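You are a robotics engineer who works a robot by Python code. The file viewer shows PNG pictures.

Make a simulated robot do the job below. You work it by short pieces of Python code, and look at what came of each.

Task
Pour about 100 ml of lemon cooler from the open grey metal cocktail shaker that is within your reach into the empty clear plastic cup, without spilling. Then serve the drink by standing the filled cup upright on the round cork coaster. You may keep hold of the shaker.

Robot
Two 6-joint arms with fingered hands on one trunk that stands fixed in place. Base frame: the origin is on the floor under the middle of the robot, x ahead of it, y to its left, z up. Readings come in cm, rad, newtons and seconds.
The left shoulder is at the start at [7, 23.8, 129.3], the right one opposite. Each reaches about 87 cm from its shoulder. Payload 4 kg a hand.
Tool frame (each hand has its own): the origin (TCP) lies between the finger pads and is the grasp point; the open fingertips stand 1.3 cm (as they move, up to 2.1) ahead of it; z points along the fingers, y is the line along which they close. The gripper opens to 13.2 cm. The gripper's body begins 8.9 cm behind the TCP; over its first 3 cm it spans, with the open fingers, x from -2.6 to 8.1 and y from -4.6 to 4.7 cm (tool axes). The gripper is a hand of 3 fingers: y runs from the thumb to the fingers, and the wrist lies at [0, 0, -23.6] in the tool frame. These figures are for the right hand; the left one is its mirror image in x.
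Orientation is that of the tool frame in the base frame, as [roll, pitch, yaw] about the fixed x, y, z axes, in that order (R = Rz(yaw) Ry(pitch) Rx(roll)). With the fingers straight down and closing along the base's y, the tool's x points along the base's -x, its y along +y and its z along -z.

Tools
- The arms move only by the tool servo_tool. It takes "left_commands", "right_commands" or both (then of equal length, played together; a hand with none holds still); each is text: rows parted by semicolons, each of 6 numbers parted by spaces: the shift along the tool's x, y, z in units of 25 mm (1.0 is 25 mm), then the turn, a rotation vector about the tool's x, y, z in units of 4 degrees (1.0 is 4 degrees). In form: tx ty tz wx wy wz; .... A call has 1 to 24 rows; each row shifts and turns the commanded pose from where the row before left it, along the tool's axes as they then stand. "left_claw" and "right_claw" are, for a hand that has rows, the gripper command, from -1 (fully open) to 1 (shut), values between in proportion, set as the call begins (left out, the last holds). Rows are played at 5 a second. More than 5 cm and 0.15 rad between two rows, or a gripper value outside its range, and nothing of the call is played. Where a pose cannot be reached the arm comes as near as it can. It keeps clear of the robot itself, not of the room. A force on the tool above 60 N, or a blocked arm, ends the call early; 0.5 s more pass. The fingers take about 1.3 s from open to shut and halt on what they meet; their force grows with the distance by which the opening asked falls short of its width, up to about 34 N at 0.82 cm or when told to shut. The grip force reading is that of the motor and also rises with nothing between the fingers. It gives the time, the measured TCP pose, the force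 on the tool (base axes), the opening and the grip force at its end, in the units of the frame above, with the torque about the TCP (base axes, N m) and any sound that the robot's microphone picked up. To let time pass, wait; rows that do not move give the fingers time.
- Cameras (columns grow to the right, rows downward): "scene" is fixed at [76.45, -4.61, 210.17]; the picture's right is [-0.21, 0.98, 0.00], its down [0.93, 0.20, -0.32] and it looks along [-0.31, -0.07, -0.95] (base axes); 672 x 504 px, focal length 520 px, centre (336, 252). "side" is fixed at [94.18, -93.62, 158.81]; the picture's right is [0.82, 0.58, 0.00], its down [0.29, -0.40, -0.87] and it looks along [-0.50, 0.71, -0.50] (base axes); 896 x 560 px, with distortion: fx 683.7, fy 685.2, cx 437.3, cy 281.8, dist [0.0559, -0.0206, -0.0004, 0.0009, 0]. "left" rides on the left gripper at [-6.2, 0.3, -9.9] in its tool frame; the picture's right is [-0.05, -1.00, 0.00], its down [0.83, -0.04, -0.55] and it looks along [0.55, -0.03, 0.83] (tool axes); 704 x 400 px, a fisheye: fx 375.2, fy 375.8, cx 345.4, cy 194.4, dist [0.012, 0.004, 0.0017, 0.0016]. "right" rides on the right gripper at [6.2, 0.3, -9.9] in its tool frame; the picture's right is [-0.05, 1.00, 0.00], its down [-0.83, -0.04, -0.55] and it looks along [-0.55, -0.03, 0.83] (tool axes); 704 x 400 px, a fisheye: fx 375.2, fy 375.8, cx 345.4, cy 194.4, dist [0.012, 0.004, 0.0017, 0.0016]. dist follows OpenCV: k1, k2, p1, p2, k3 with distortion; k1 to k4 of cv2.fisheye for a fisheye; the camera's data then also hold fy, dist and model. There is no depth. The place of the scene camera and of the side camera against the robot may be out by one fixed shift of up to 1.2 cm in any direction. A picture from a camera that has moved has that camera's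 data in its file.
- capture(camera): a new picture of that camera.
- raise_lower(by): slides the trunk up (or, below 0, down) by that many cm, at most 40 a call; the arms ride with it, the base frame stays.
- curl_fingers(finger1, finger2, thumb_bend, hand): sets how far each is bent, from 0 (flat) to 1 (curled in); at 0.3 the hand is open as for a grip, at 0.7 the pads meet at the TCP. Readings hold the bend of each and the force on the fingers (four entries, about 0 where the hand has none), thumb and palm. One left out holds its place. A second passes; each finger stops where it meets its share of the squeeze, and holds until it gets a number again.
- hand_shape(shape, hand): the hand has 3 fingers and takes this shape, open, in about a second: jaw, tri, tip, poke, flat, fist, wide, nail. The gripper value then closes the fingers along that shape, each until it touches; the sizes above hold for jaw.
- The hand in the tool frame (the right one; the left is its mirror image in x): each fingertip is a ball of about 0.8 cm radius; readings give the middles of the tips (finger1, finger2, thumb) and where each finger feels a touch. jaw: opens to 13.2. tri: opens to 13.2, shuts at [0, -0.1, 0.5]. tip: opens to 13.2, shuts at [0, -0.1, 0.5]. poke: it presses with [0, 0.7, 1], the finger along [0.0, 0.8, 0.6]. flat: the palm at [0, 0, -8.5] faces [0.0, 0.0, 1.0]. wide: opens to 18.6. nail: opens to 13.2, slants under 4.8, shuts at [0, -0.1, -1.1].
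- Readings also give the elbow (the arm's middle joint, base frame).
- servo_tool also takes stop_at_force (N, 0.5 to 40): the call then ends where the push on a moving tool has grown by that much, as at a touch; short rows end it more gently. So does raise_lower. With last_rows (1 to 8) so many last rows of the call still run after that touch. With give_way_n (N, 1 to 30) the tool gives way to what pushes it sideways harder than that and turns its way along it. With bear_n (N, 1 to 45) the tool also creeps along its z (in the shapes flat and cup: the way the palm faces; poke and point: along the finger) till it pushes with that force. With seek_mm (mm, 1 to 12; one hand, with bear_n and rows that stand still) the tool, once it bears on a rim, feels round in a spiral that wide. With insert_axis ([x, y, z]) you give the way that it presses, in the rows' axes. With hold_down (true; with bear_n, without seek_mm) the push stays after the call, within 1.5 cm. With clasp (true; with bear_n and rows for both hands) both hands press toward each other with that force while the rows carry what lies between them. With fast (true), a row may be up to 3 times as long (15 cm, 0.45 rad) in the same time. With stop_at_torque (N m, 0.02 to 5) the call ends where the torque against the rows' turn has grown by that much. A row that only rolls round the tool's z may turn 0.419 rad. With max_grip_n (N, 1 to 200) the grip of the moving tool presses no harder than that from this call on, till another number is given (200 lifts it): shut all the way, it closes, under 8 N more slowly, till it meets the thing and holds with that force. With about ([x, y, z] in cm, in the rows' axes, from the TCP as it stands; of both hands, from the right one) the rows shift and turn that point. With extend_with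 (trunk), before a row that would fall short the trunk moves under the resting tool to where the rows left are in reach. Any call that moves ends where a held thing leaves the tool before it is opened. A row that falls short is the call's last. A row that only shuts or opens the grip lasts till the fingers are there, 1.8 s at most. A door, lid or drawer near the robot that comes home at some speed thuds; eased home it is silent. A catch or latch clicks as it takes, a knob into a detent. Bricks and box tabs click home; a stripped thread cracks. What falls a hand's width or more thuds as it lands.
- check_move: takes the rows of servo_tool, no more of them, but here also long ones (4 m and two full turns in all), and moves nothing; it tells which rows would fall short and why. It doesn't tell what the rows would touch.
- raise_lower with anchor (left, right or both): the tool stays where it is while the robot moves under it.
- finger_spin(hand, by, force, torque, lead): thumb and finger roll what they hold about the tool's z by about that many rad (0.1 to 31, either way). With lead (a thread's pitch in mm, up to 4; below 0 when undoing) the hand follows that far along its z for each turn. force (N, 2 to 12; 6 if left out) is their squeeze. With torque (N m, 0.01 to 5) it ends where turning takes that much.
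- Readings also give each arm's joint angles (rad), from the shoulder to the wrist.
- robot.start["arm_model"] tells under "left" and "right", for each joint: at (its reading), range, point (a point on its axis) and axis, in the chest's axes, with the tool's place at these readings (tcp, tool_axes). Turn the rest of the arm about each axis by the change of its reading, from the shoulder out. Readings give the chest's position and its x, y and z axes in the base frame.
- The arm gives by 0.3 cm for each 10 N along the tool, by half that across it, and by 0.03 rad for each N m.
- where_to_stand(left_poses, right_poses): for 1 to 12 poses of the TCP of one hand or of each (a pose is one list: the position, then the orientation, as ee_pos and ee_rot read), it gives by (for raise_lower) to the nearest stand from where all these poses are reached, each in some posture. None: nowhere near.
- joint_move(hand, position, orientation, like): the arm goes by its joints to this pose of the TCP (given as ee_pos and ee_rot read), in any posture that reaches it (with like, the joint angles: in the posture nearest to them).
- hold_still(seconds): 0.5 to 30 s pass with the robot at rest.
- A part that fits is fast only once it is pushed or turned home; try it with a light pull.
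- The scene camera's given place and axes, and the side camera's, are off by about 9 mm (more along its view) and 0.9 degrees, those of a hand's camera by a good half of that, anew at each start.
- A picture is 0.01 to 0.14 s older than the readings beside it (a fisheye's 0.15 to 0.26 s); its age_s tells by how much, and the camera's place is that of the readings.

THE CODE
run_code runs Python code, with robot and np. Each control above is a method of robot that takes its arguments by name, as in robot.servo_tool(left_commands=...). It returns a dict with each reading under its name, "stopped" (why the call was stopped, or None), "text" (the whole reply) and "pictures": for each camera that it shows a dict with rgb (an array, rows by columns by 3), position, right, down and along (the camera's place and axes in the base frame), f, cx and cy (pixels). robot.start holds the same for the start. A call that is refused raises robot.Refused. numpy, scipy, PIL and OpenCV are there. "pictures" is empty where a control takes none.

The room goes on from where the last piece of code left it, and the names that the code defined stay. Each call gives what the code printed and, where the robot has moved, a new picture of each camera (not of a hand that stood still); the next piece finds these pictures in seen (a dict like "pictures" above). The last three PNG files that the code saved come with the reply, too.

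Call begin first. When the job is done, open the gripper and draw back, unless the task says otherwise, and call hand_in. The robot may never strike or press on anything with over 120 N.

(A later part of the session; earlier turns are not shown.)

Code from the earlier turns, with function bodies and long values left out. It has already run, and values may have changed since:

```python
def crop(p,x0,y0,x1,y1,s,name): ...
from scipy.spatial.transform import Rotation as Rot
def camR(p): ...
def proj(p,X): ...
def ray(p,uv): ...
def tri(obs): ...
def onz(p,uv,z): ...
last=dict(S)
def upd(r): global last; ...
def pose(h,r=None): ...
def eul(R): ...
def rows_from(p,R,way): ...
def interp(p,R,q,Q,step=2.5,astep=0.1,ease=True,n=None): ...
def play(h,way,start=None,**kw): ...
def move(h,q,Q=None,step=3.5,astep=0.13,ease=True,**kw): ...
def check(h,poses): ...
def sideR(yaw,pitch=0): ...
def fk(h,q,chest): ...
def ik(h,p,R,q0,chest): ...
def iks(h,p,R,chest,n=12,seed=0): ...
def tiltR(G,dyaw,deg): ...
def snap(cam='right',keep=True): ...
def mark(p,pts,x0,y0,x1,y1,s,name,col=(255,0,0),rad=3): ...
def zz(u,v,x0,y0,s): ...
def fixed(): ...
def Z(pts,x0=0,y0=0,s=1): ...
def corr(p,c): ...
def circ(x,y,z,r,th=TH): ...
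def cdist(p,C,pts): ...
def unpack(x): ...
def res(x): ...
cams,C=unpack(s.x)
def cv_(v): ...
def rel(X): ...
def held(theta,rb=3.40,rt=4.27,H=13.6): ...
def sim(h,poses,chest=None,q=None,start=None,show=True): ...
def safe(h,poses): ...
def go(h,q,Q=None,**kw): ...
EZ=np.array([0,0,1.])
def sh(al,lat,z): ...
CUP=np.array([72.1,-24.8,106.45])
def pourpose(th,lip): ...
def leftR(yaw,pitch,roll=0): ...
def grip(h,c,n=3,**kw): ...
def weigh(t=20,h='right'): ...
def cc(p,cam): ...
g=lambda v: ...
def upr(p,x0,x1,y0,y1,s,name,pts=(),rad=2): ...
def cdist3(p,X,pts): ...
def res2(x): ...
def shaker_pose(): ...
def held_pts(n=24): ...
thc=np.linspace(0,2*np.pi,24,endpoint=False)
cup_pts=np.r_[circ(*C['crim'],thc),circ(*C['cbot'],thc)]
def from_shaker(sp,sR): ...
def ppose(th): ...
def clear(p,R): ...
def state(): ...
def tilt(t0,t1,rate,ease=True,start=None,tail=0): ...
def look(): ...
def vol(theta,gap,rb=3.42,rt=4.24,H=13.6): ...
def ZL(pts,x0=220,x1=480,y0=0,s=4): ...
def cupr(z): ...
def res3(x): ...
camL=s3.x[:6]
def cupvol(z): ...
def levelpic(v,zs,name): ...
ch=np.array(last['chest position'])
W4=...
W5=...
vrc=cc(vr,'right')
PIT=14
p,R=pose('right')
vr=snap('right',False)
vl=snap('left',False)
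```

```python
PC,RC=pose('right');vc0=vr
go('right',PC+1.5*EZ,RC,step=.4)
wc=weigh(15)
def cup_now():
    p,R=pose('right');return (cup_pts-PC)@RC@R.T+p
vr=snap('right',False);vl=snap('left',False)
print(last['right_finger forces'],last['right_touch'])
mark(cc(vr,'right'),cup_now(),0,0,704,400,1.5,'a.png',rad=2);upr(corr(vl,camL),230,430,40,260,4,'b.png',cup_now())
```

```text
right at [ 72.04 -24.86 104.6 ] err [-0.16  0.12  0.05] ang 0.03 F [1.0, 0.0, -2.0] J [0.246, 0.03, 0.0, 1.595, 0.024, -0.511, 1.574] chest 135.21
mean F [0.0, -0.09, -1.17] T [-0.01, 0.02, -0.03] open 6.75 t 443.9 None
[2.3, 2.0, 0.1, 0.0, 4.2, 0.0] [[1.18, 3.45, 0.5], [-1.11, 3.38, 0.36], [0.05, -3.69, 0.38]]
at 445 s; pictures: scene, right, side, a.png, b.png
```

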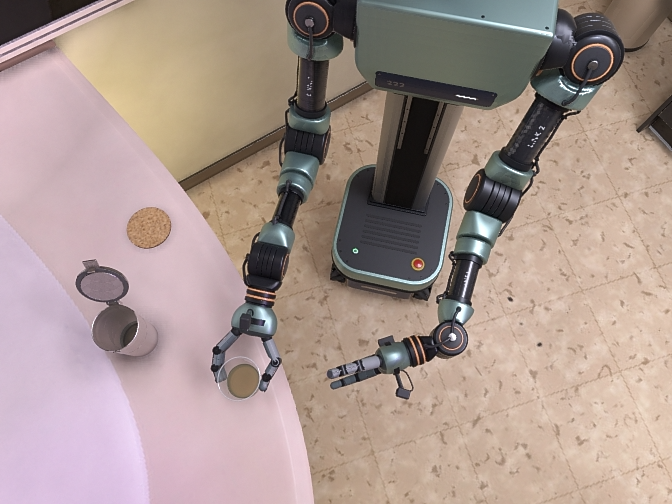

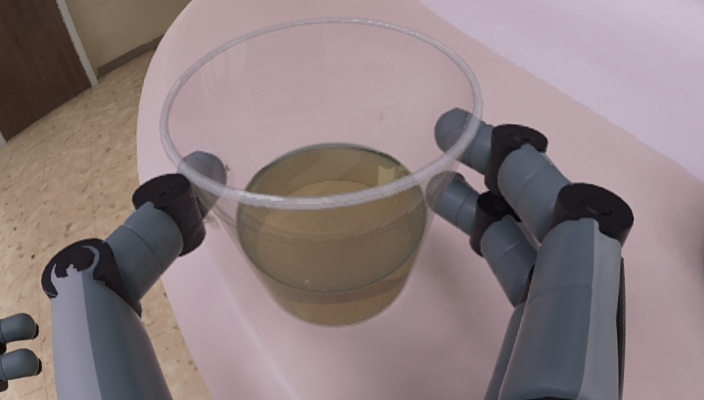

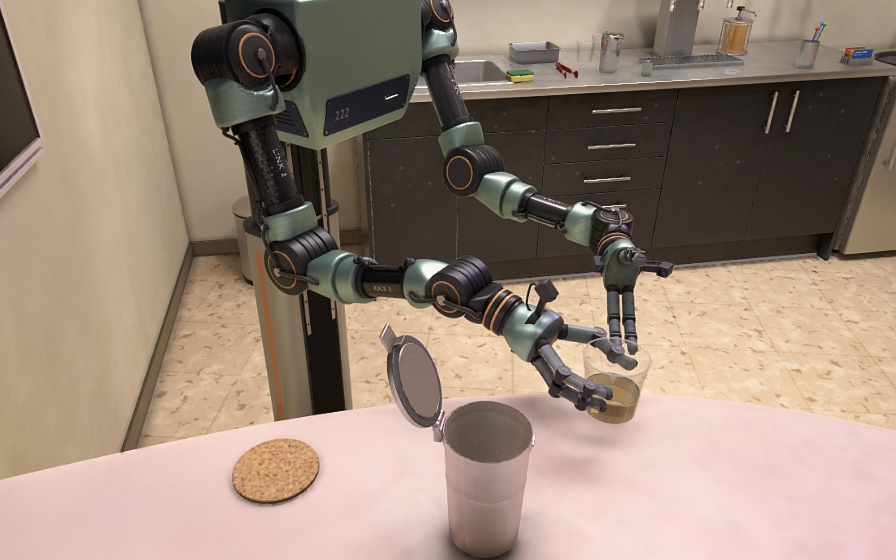

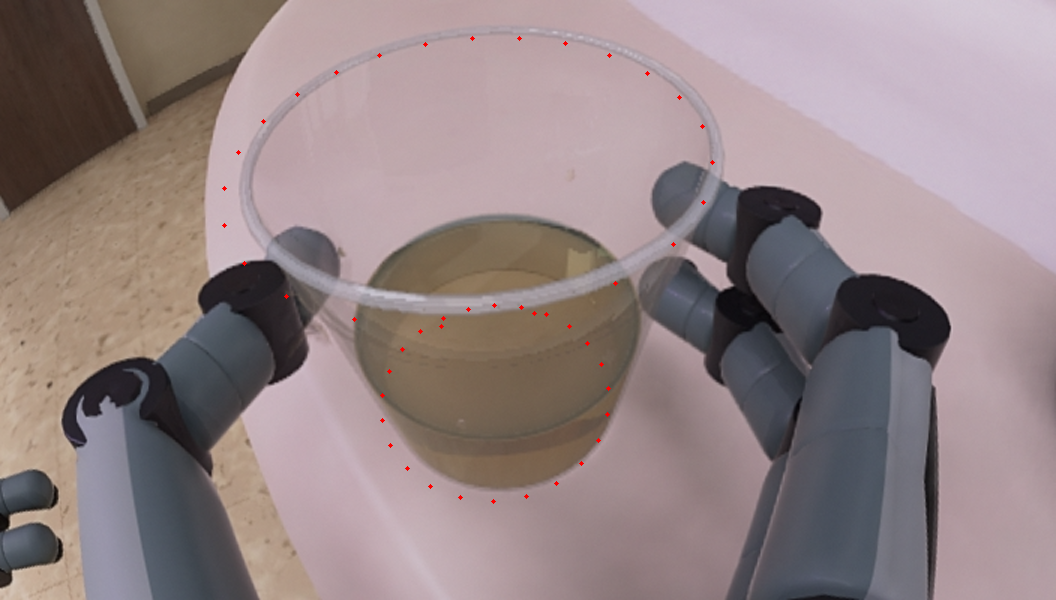

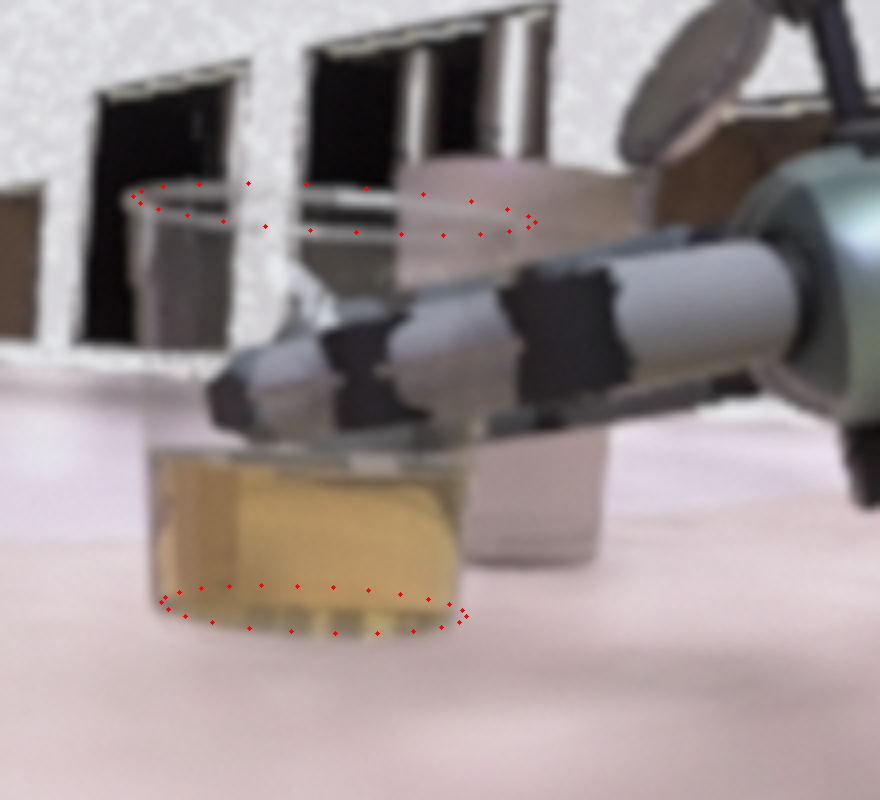

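```python
cupT=RC.T@(np.r_[CUP[:2],98.35]-PC)+np.array([0,.1,.1])
def cuppose(x,y,zb,yaw):
    R=Rot.from_euler('z',yaw,degrees=True).as_matrix()@RC;return np.array([x,y,zb])-R@cupT,R
W6=[cuppose(71.5,-25.5,101.8,-1),cuppose(58,-36,101.8,-28),cuppose(48,-48,101.8,-57),cuppose(43.96,-55.93,101,-75)]
sim('right',W6);assert safe('right',W6)
for w in W6: go('right',*w,step=1.3,astep=.04)
weigh(2)
vr=snap('right',False);a,b=fixed()
co_pts=circ(*C['coast'],thc)
mark(cc(vr,'right'),np.r_[co_pts,cup_now()],0,0,704,400,1.5,'a.png',rad=2);mark(cc(b,'side'),np.r_[co_pts,cup_now()],190,330,380,520,5,'b.png',rad=2)
```

```text
[ 71.5 -25.6 106.5] [ 0.24  0.04  0.    1.66 -0.   -0.57  1.61] err 0.00 dq 0.03 [[18.0, -25.0, 105.0], [49.0, -25.0, 112.0]]
[ 58.  -36.1 106.5] [-0.09  0.07  0.    2.04 -0.66 -0.81  2.27] err 0.00 dq 0.07 [[7.0, -26.0, 103.0], [38.0, -25.0, 112.0]]
[ 47.9 -48.  106.5] [-0.17  0.26  0.    2.1  -0.9  -1.26  2.68] err 0.00 dq 0.05 [[5.0, -32.0, 104.0], [35.0, -29.0, 112.0]]
[ 43.9 -56.  105.7] [-0.11  0.45  0.    1.97 -0.85 -1.55  2.88] err 0.00 dq 0.04 [[7.0, -38.0, 106.0], [38.0, -34.0, 111.0]]
right at [ 71.53 -25.49 106.47] err [ 0.03  0.09 -0.05] ang 0.36 F [0.5, -0.1, -1.2] J [0.239, 0.037, 0.0, 1.663, -0.009, -0.567, 1.614] chest 135.34
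right at [ 58.11 -36.04 106.71] err [0.14 0.03 0.19] ang 0.4 F [0.6, -0.5, -0.9] J [-0.082, 0.065, 0.0, 2.051, -0.66, -0.824, 2.251] chest 135.28
right at [ 47.83 -48.04 106.53] err [-0.1   0.01  0.01] ang 0.53 F [-0.5, -0.5, -0.7] J [-0.175, 0.279, 0.0, 2.114, -0.885, -1.271, 2.681] chest 135.28
right at [ 43.83 -55.92 105.64] err [-0.05  0.03 -0.08] ang 0.62 F [-0.1, 0.0, -0.9] J [-0.11, 0.449, 0.0, 1.965, -0.864, -1.55, 2.88] chest 135.36
mean F [-0.05, 0.01, -1.04] T [0.0, 0.02, -0.01] open 6.75 t 460.6 None
at 462 s; pictures: scene, right, side, a.png, b.png
```

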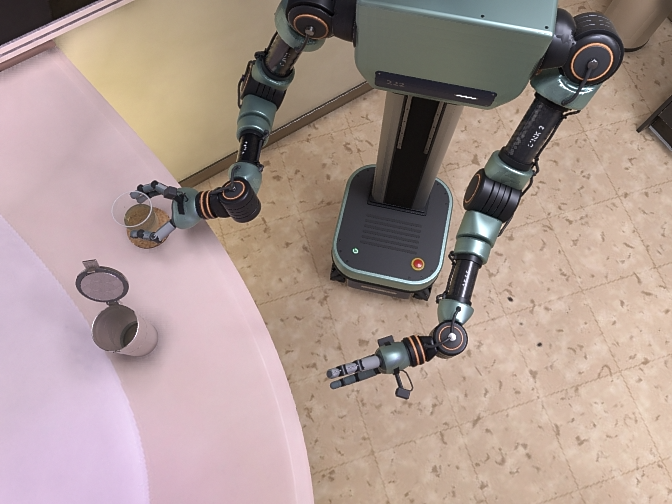

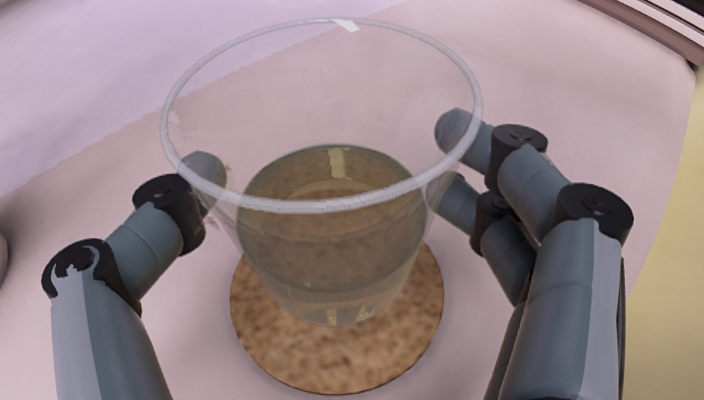

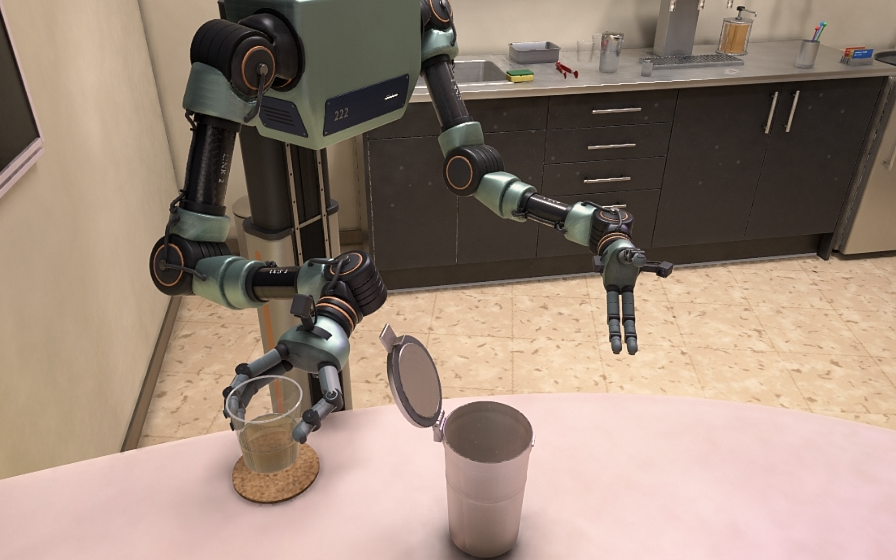

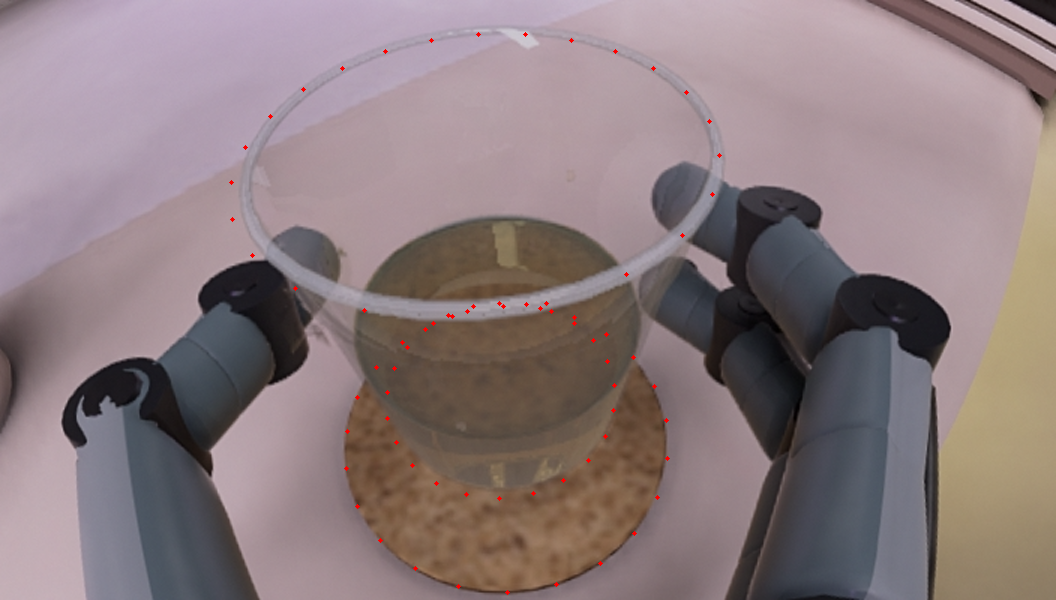

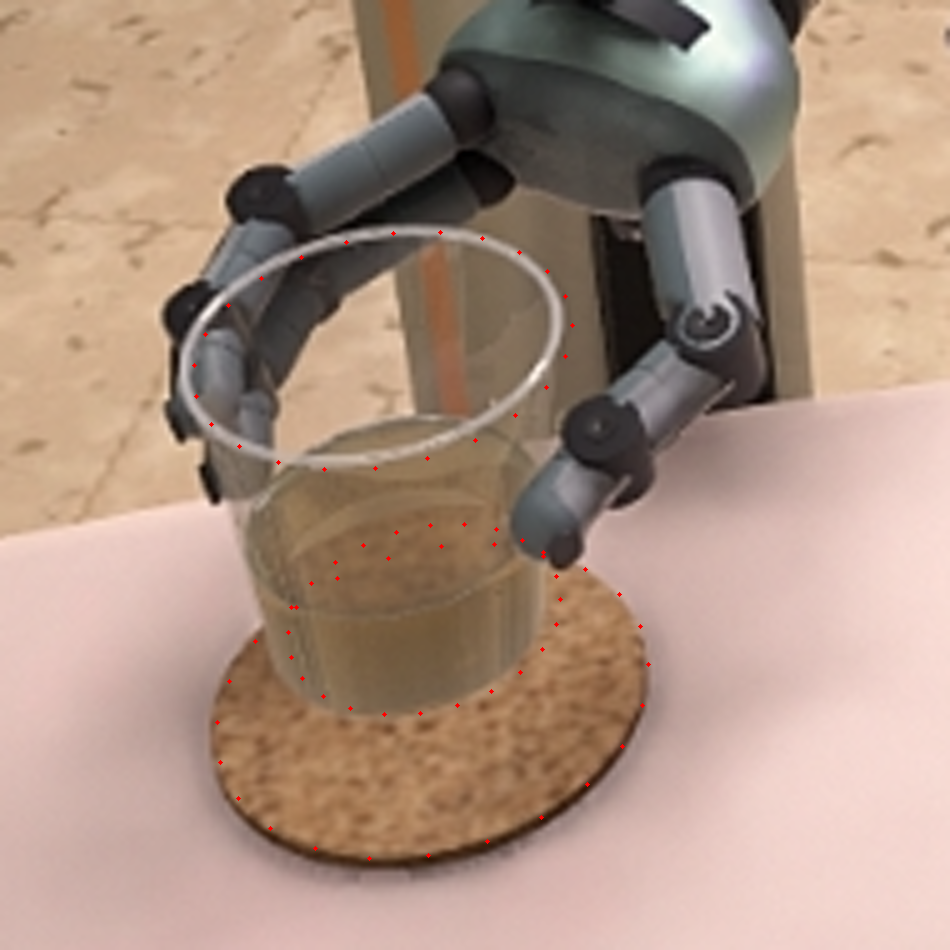

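```python
p,R=cuppose(43.96,-55.93,99.4,-75);R=R@Rot.from_euler('y',-1,degrees=True).as_matrix()
print('pitch',np.degrees(np.arcsin(-R[2,2])),np.degrees(np.arcsin(-RC[2,2])))
go('right',p,R,step=.5)
p1,R1=pose('right')
r=move('right',p1-1.0*EZ,R1,step=.08,ease=False,stop_at_force=2)
weigh(4);p,R=pose('right');print('cup bottom',p+R@cupT)
```

```text
pitch 14.967842005799355 13.967844865178945
right at [ 43.89 -56.15 103.93] err [ 0.01 -0.2  -0.19] ang 0.32 F [0.0, -0.7, -1.2] J [-0.115, 0.445, 0.0, 1.937, -0.843, -1.534, 2.911] chest 135.36
STOPPED: stopped in row 11 (right hand): the force on the tool changed by as much as was asked; the commanded pose now lies on the row's line, as far along as the tool got
right at [ 43.9  -56.12 103.64] err [0.01 0.03 0.71] ang 0.03 F [0.0, 1.0, -1.0] J [-0.117, 0.436, 0.0, 1.929, -0.85, -1.527, 2.916] chest 135.35
mean F [-0.08, -0.07, -0.65] T [0.0, 0.04, 0.0] open 6.74 t 469.6 None
cup bottom [ 43.966 -56.026  98.917]
at 470 s; pictures: scene, right, side
```

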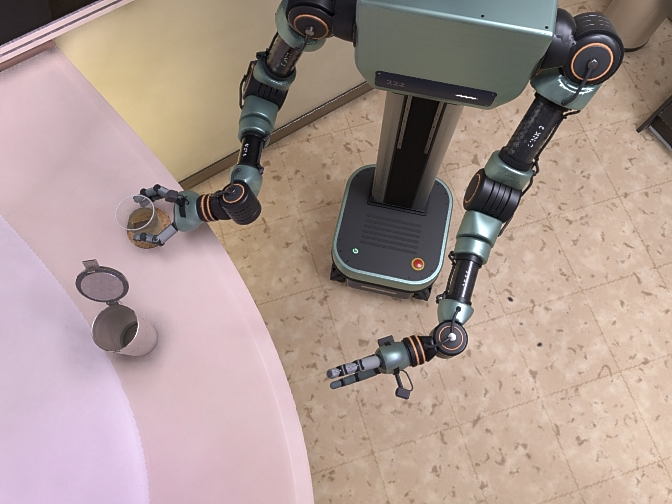

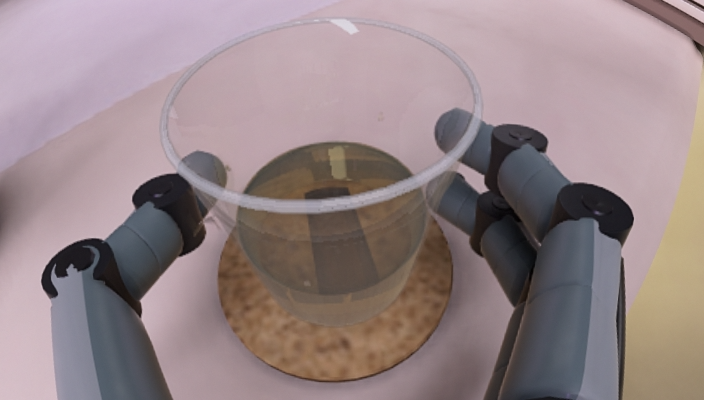

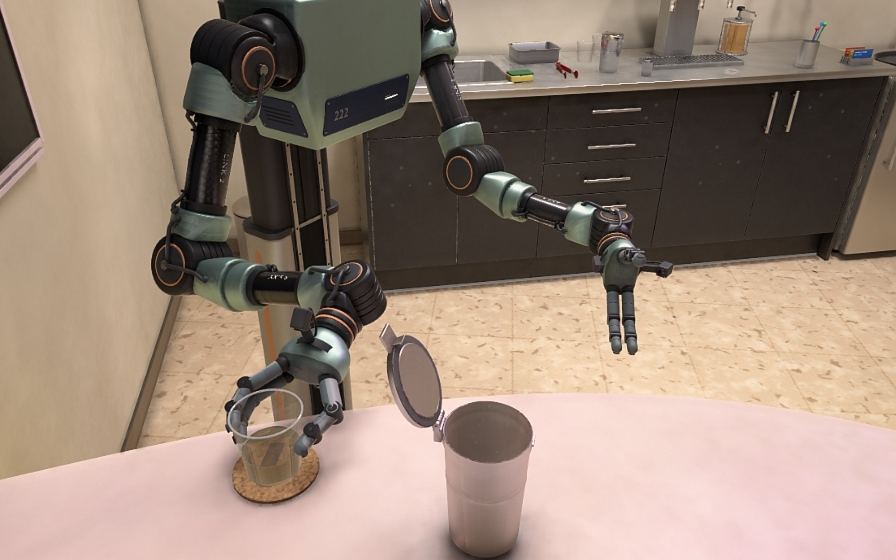

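```python
p,R=pose('right');move('right',p-.08*EZ,R);weigh(2)
grip('right',-.3,4);grip('right',-1,5)
p,R=pose('right')
WB=[(p-8*R[:,2]+.5*EZ,R),(np.array([44,-42,113.]),sideR(-60,25))]
sim('right',WB);assert safe('right',WB)
go('right',*WB[0],step=1.5);go('right',*WB[1],step=2.5,astep=.08)
go('left',[62,6,112.],leftR(-55,5,-90))
robot.hold_still(seconds=3)
vr=snap('right',False);a,b=fixed()
fin=np.r_[co_pts,circ(43.96,-55.93,106.85,4.05,thc),circ(43.96,-55.93,101.9,cupr(101.45),thc)]
mark(cc(vr,'right'),fin,250,20,530,280,3.5,'a.png',rad=2);crop(b,190,310,700,560,2.5,'b.png');crop(a,50,180,310,430,4,'c.png')
```

```text
right at [ 43.95 -56.08 103.64] err [0.05 0.06 0.08] ang 0.03 F [-0.9, 0.6, 1.5] J [-0.113, 0.435, 0.0, 1.925, -0.852, -1.524, 2.916] chest 135.36
mean F [0.04, 0.03, 0.81] T [-0.01, 0.03, 0.02] open 6.74 t 472.1 None
{'right_ee_pos': [43.95, -56.1, 103.61], 'right_force': [-0.7, 0.9, -0.9], 'right_mean force': [0.01, -0.21, 0.07], 'right_wrist_torque': [0.0, 0.0, -0.02], 'right_opening': 8.37, 'right_grasp_force': 0.1, 'right_bend': [0.44, 0.44, 0.45], 'right_finger forces': [0.1, 0.0, 0.1, 0.1, 0.0, 0.1], 'right_fingertips': [[1.23, 5.07, 0.6], [-1.27, 5.02, 0.62], [0.03, -5.18, 0.41]]}
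{'right_ee_pos': [43.98, -56.0, 103.55], 'right_force': [0.5, 0.0, 0.4], 'right_mean force': [0.21, -0.16, 0.04], 'right_wrist_torque': [0.01, -0.04, 0.01], 'right_opening': 13.14, 'right_grasp_force': 0.0, 'right_bend': [0.3, 0.3, 0.27], 'right_finger forces': [0.0, 0.0, 0.0, 0.0, 0.1, 0.0], 'right_fingertips': [[1.18, 7.42, 0.54], [-1.15, 7.42, 0.53], [-0.11, -7.67, 0.42]]}
[ 42.  -48.5 106.1] [-0.14  0.14  0.    2.09 -1.11 -1.5   2.73] err 0.00 dq 0.06 [[6.0, -28.0, 104.0], [36.0, -26.0, 112.0]]
[ 44. -42. 113.] [-0.06 -0.04  0.    2.39 -0.93 -1.52  2.23] err 0.00 dq 0.08 [[8.0, -23.0, 103.0], [33.0, -23.0, 123.0]]
right at [ 41.92 -48.44 106.31] err [-0.11  0.09  0.18] ang 0.0 F [0.0, -0.5, -0.1] J [-0.14, 0.134, 0.0, 2.1, -1.117, -1.504, 2.728] chest 135.36
right at [ 44.06 -41.98 112.88] err [ 0.06  0.02 -0.12] ang 0.28 F [-0.6, -0.2, 0.6] J [-0.052, -0.035, 0.0, 2.398, -0.922, -1.518, 2.227] chest 135.36
left at [ 61.99   6.01 112.03] err [-0.01  0.01  0.03] ang 0.32 F [0.0, -0.9, -0.5] J [0.255, 0.047, 0.0, 1.702, -1.869, 1.044, -1.068] chest 135.26
at 487 s; pictures: scene, right, left, side, a.png, b.png, c.png
```

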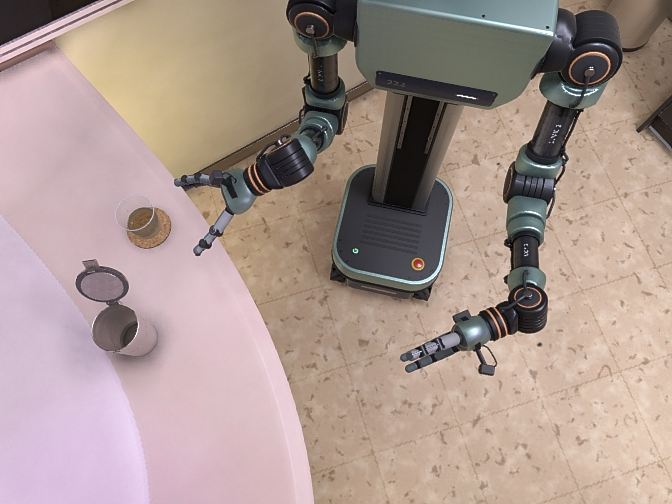

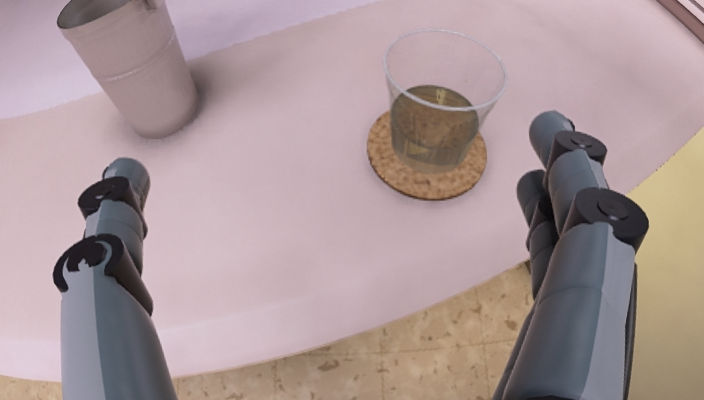

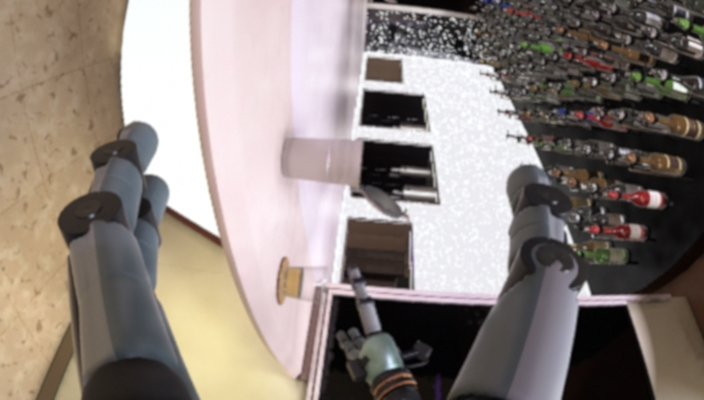

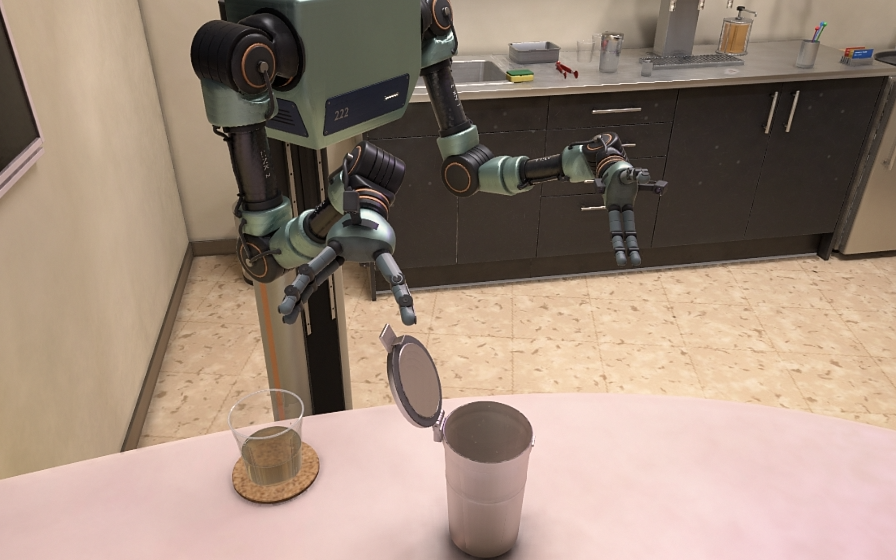

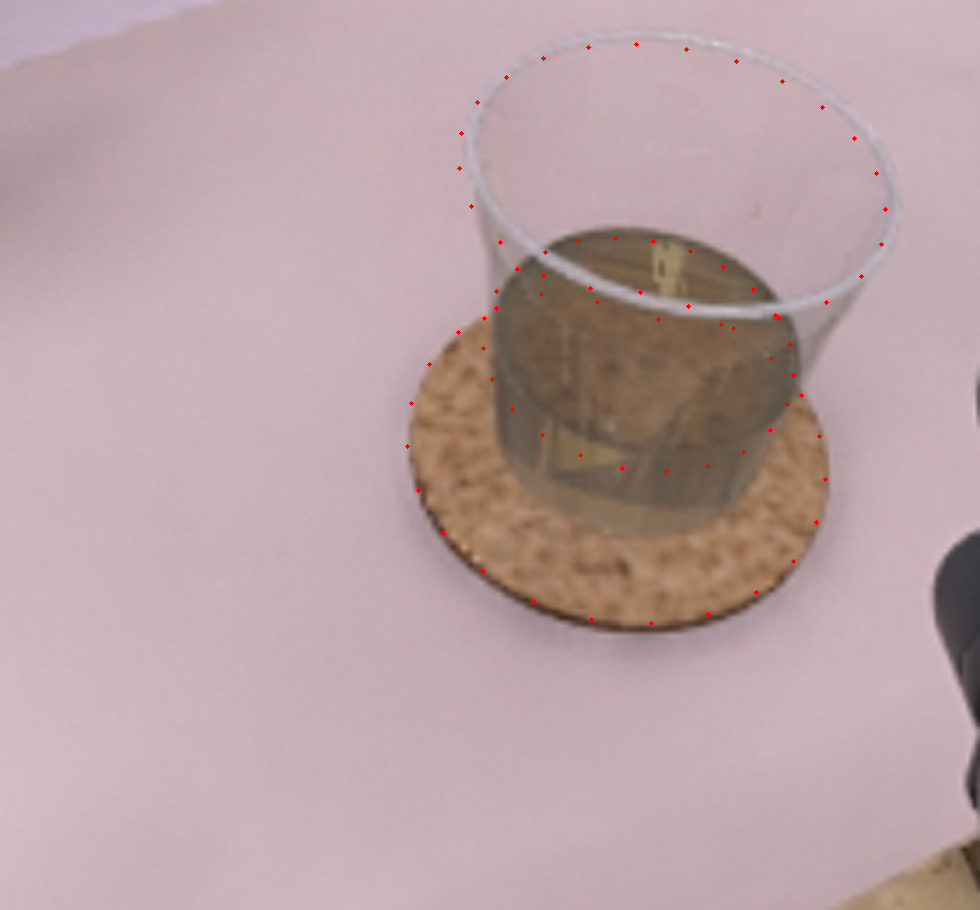

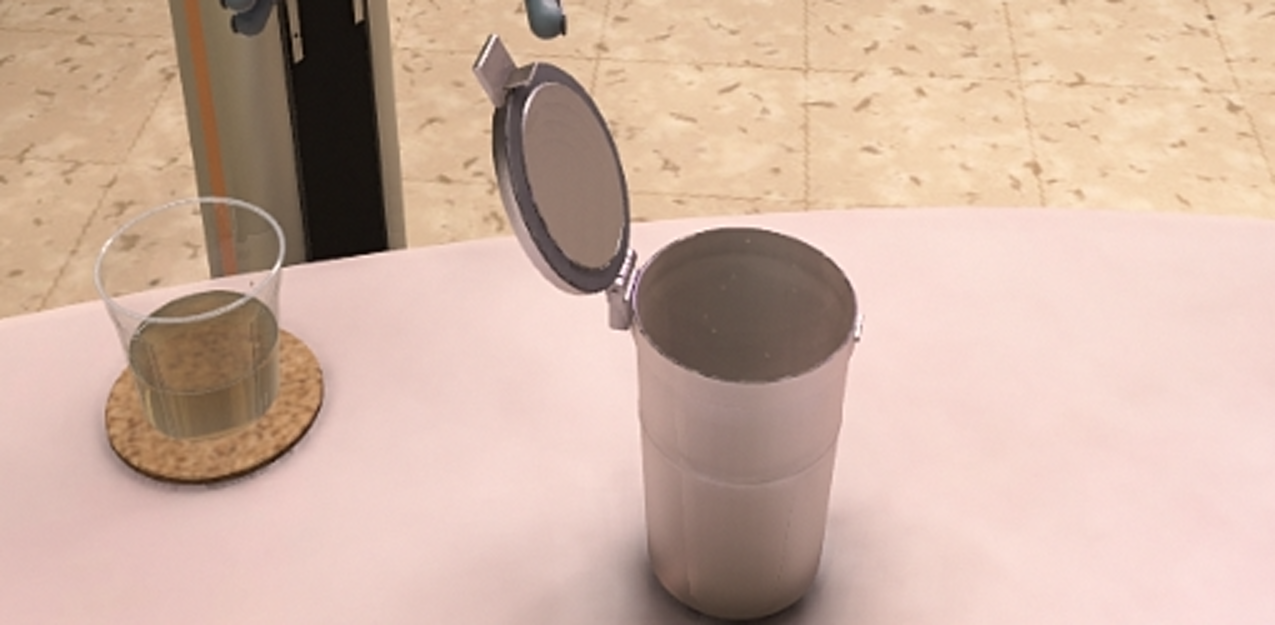

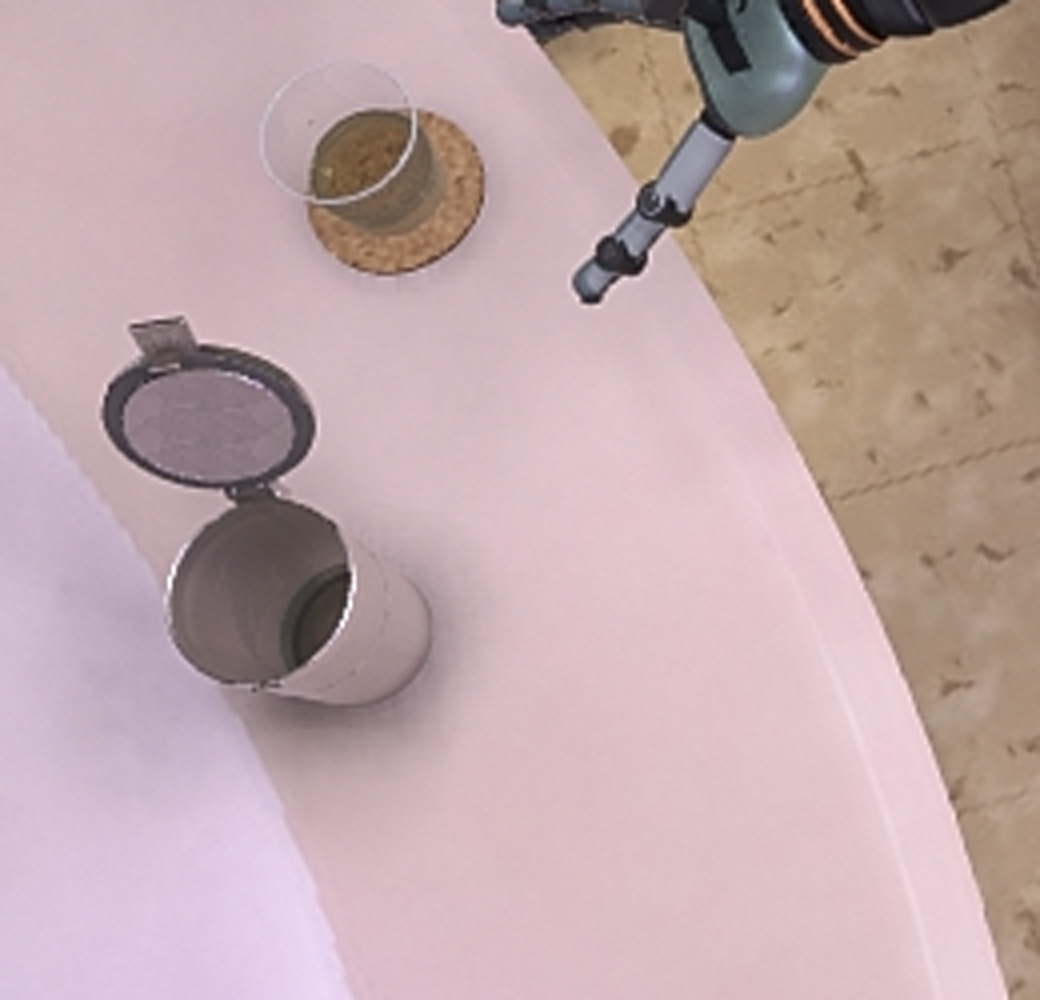

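Request:
hand_in()

```text
Handed in.
```

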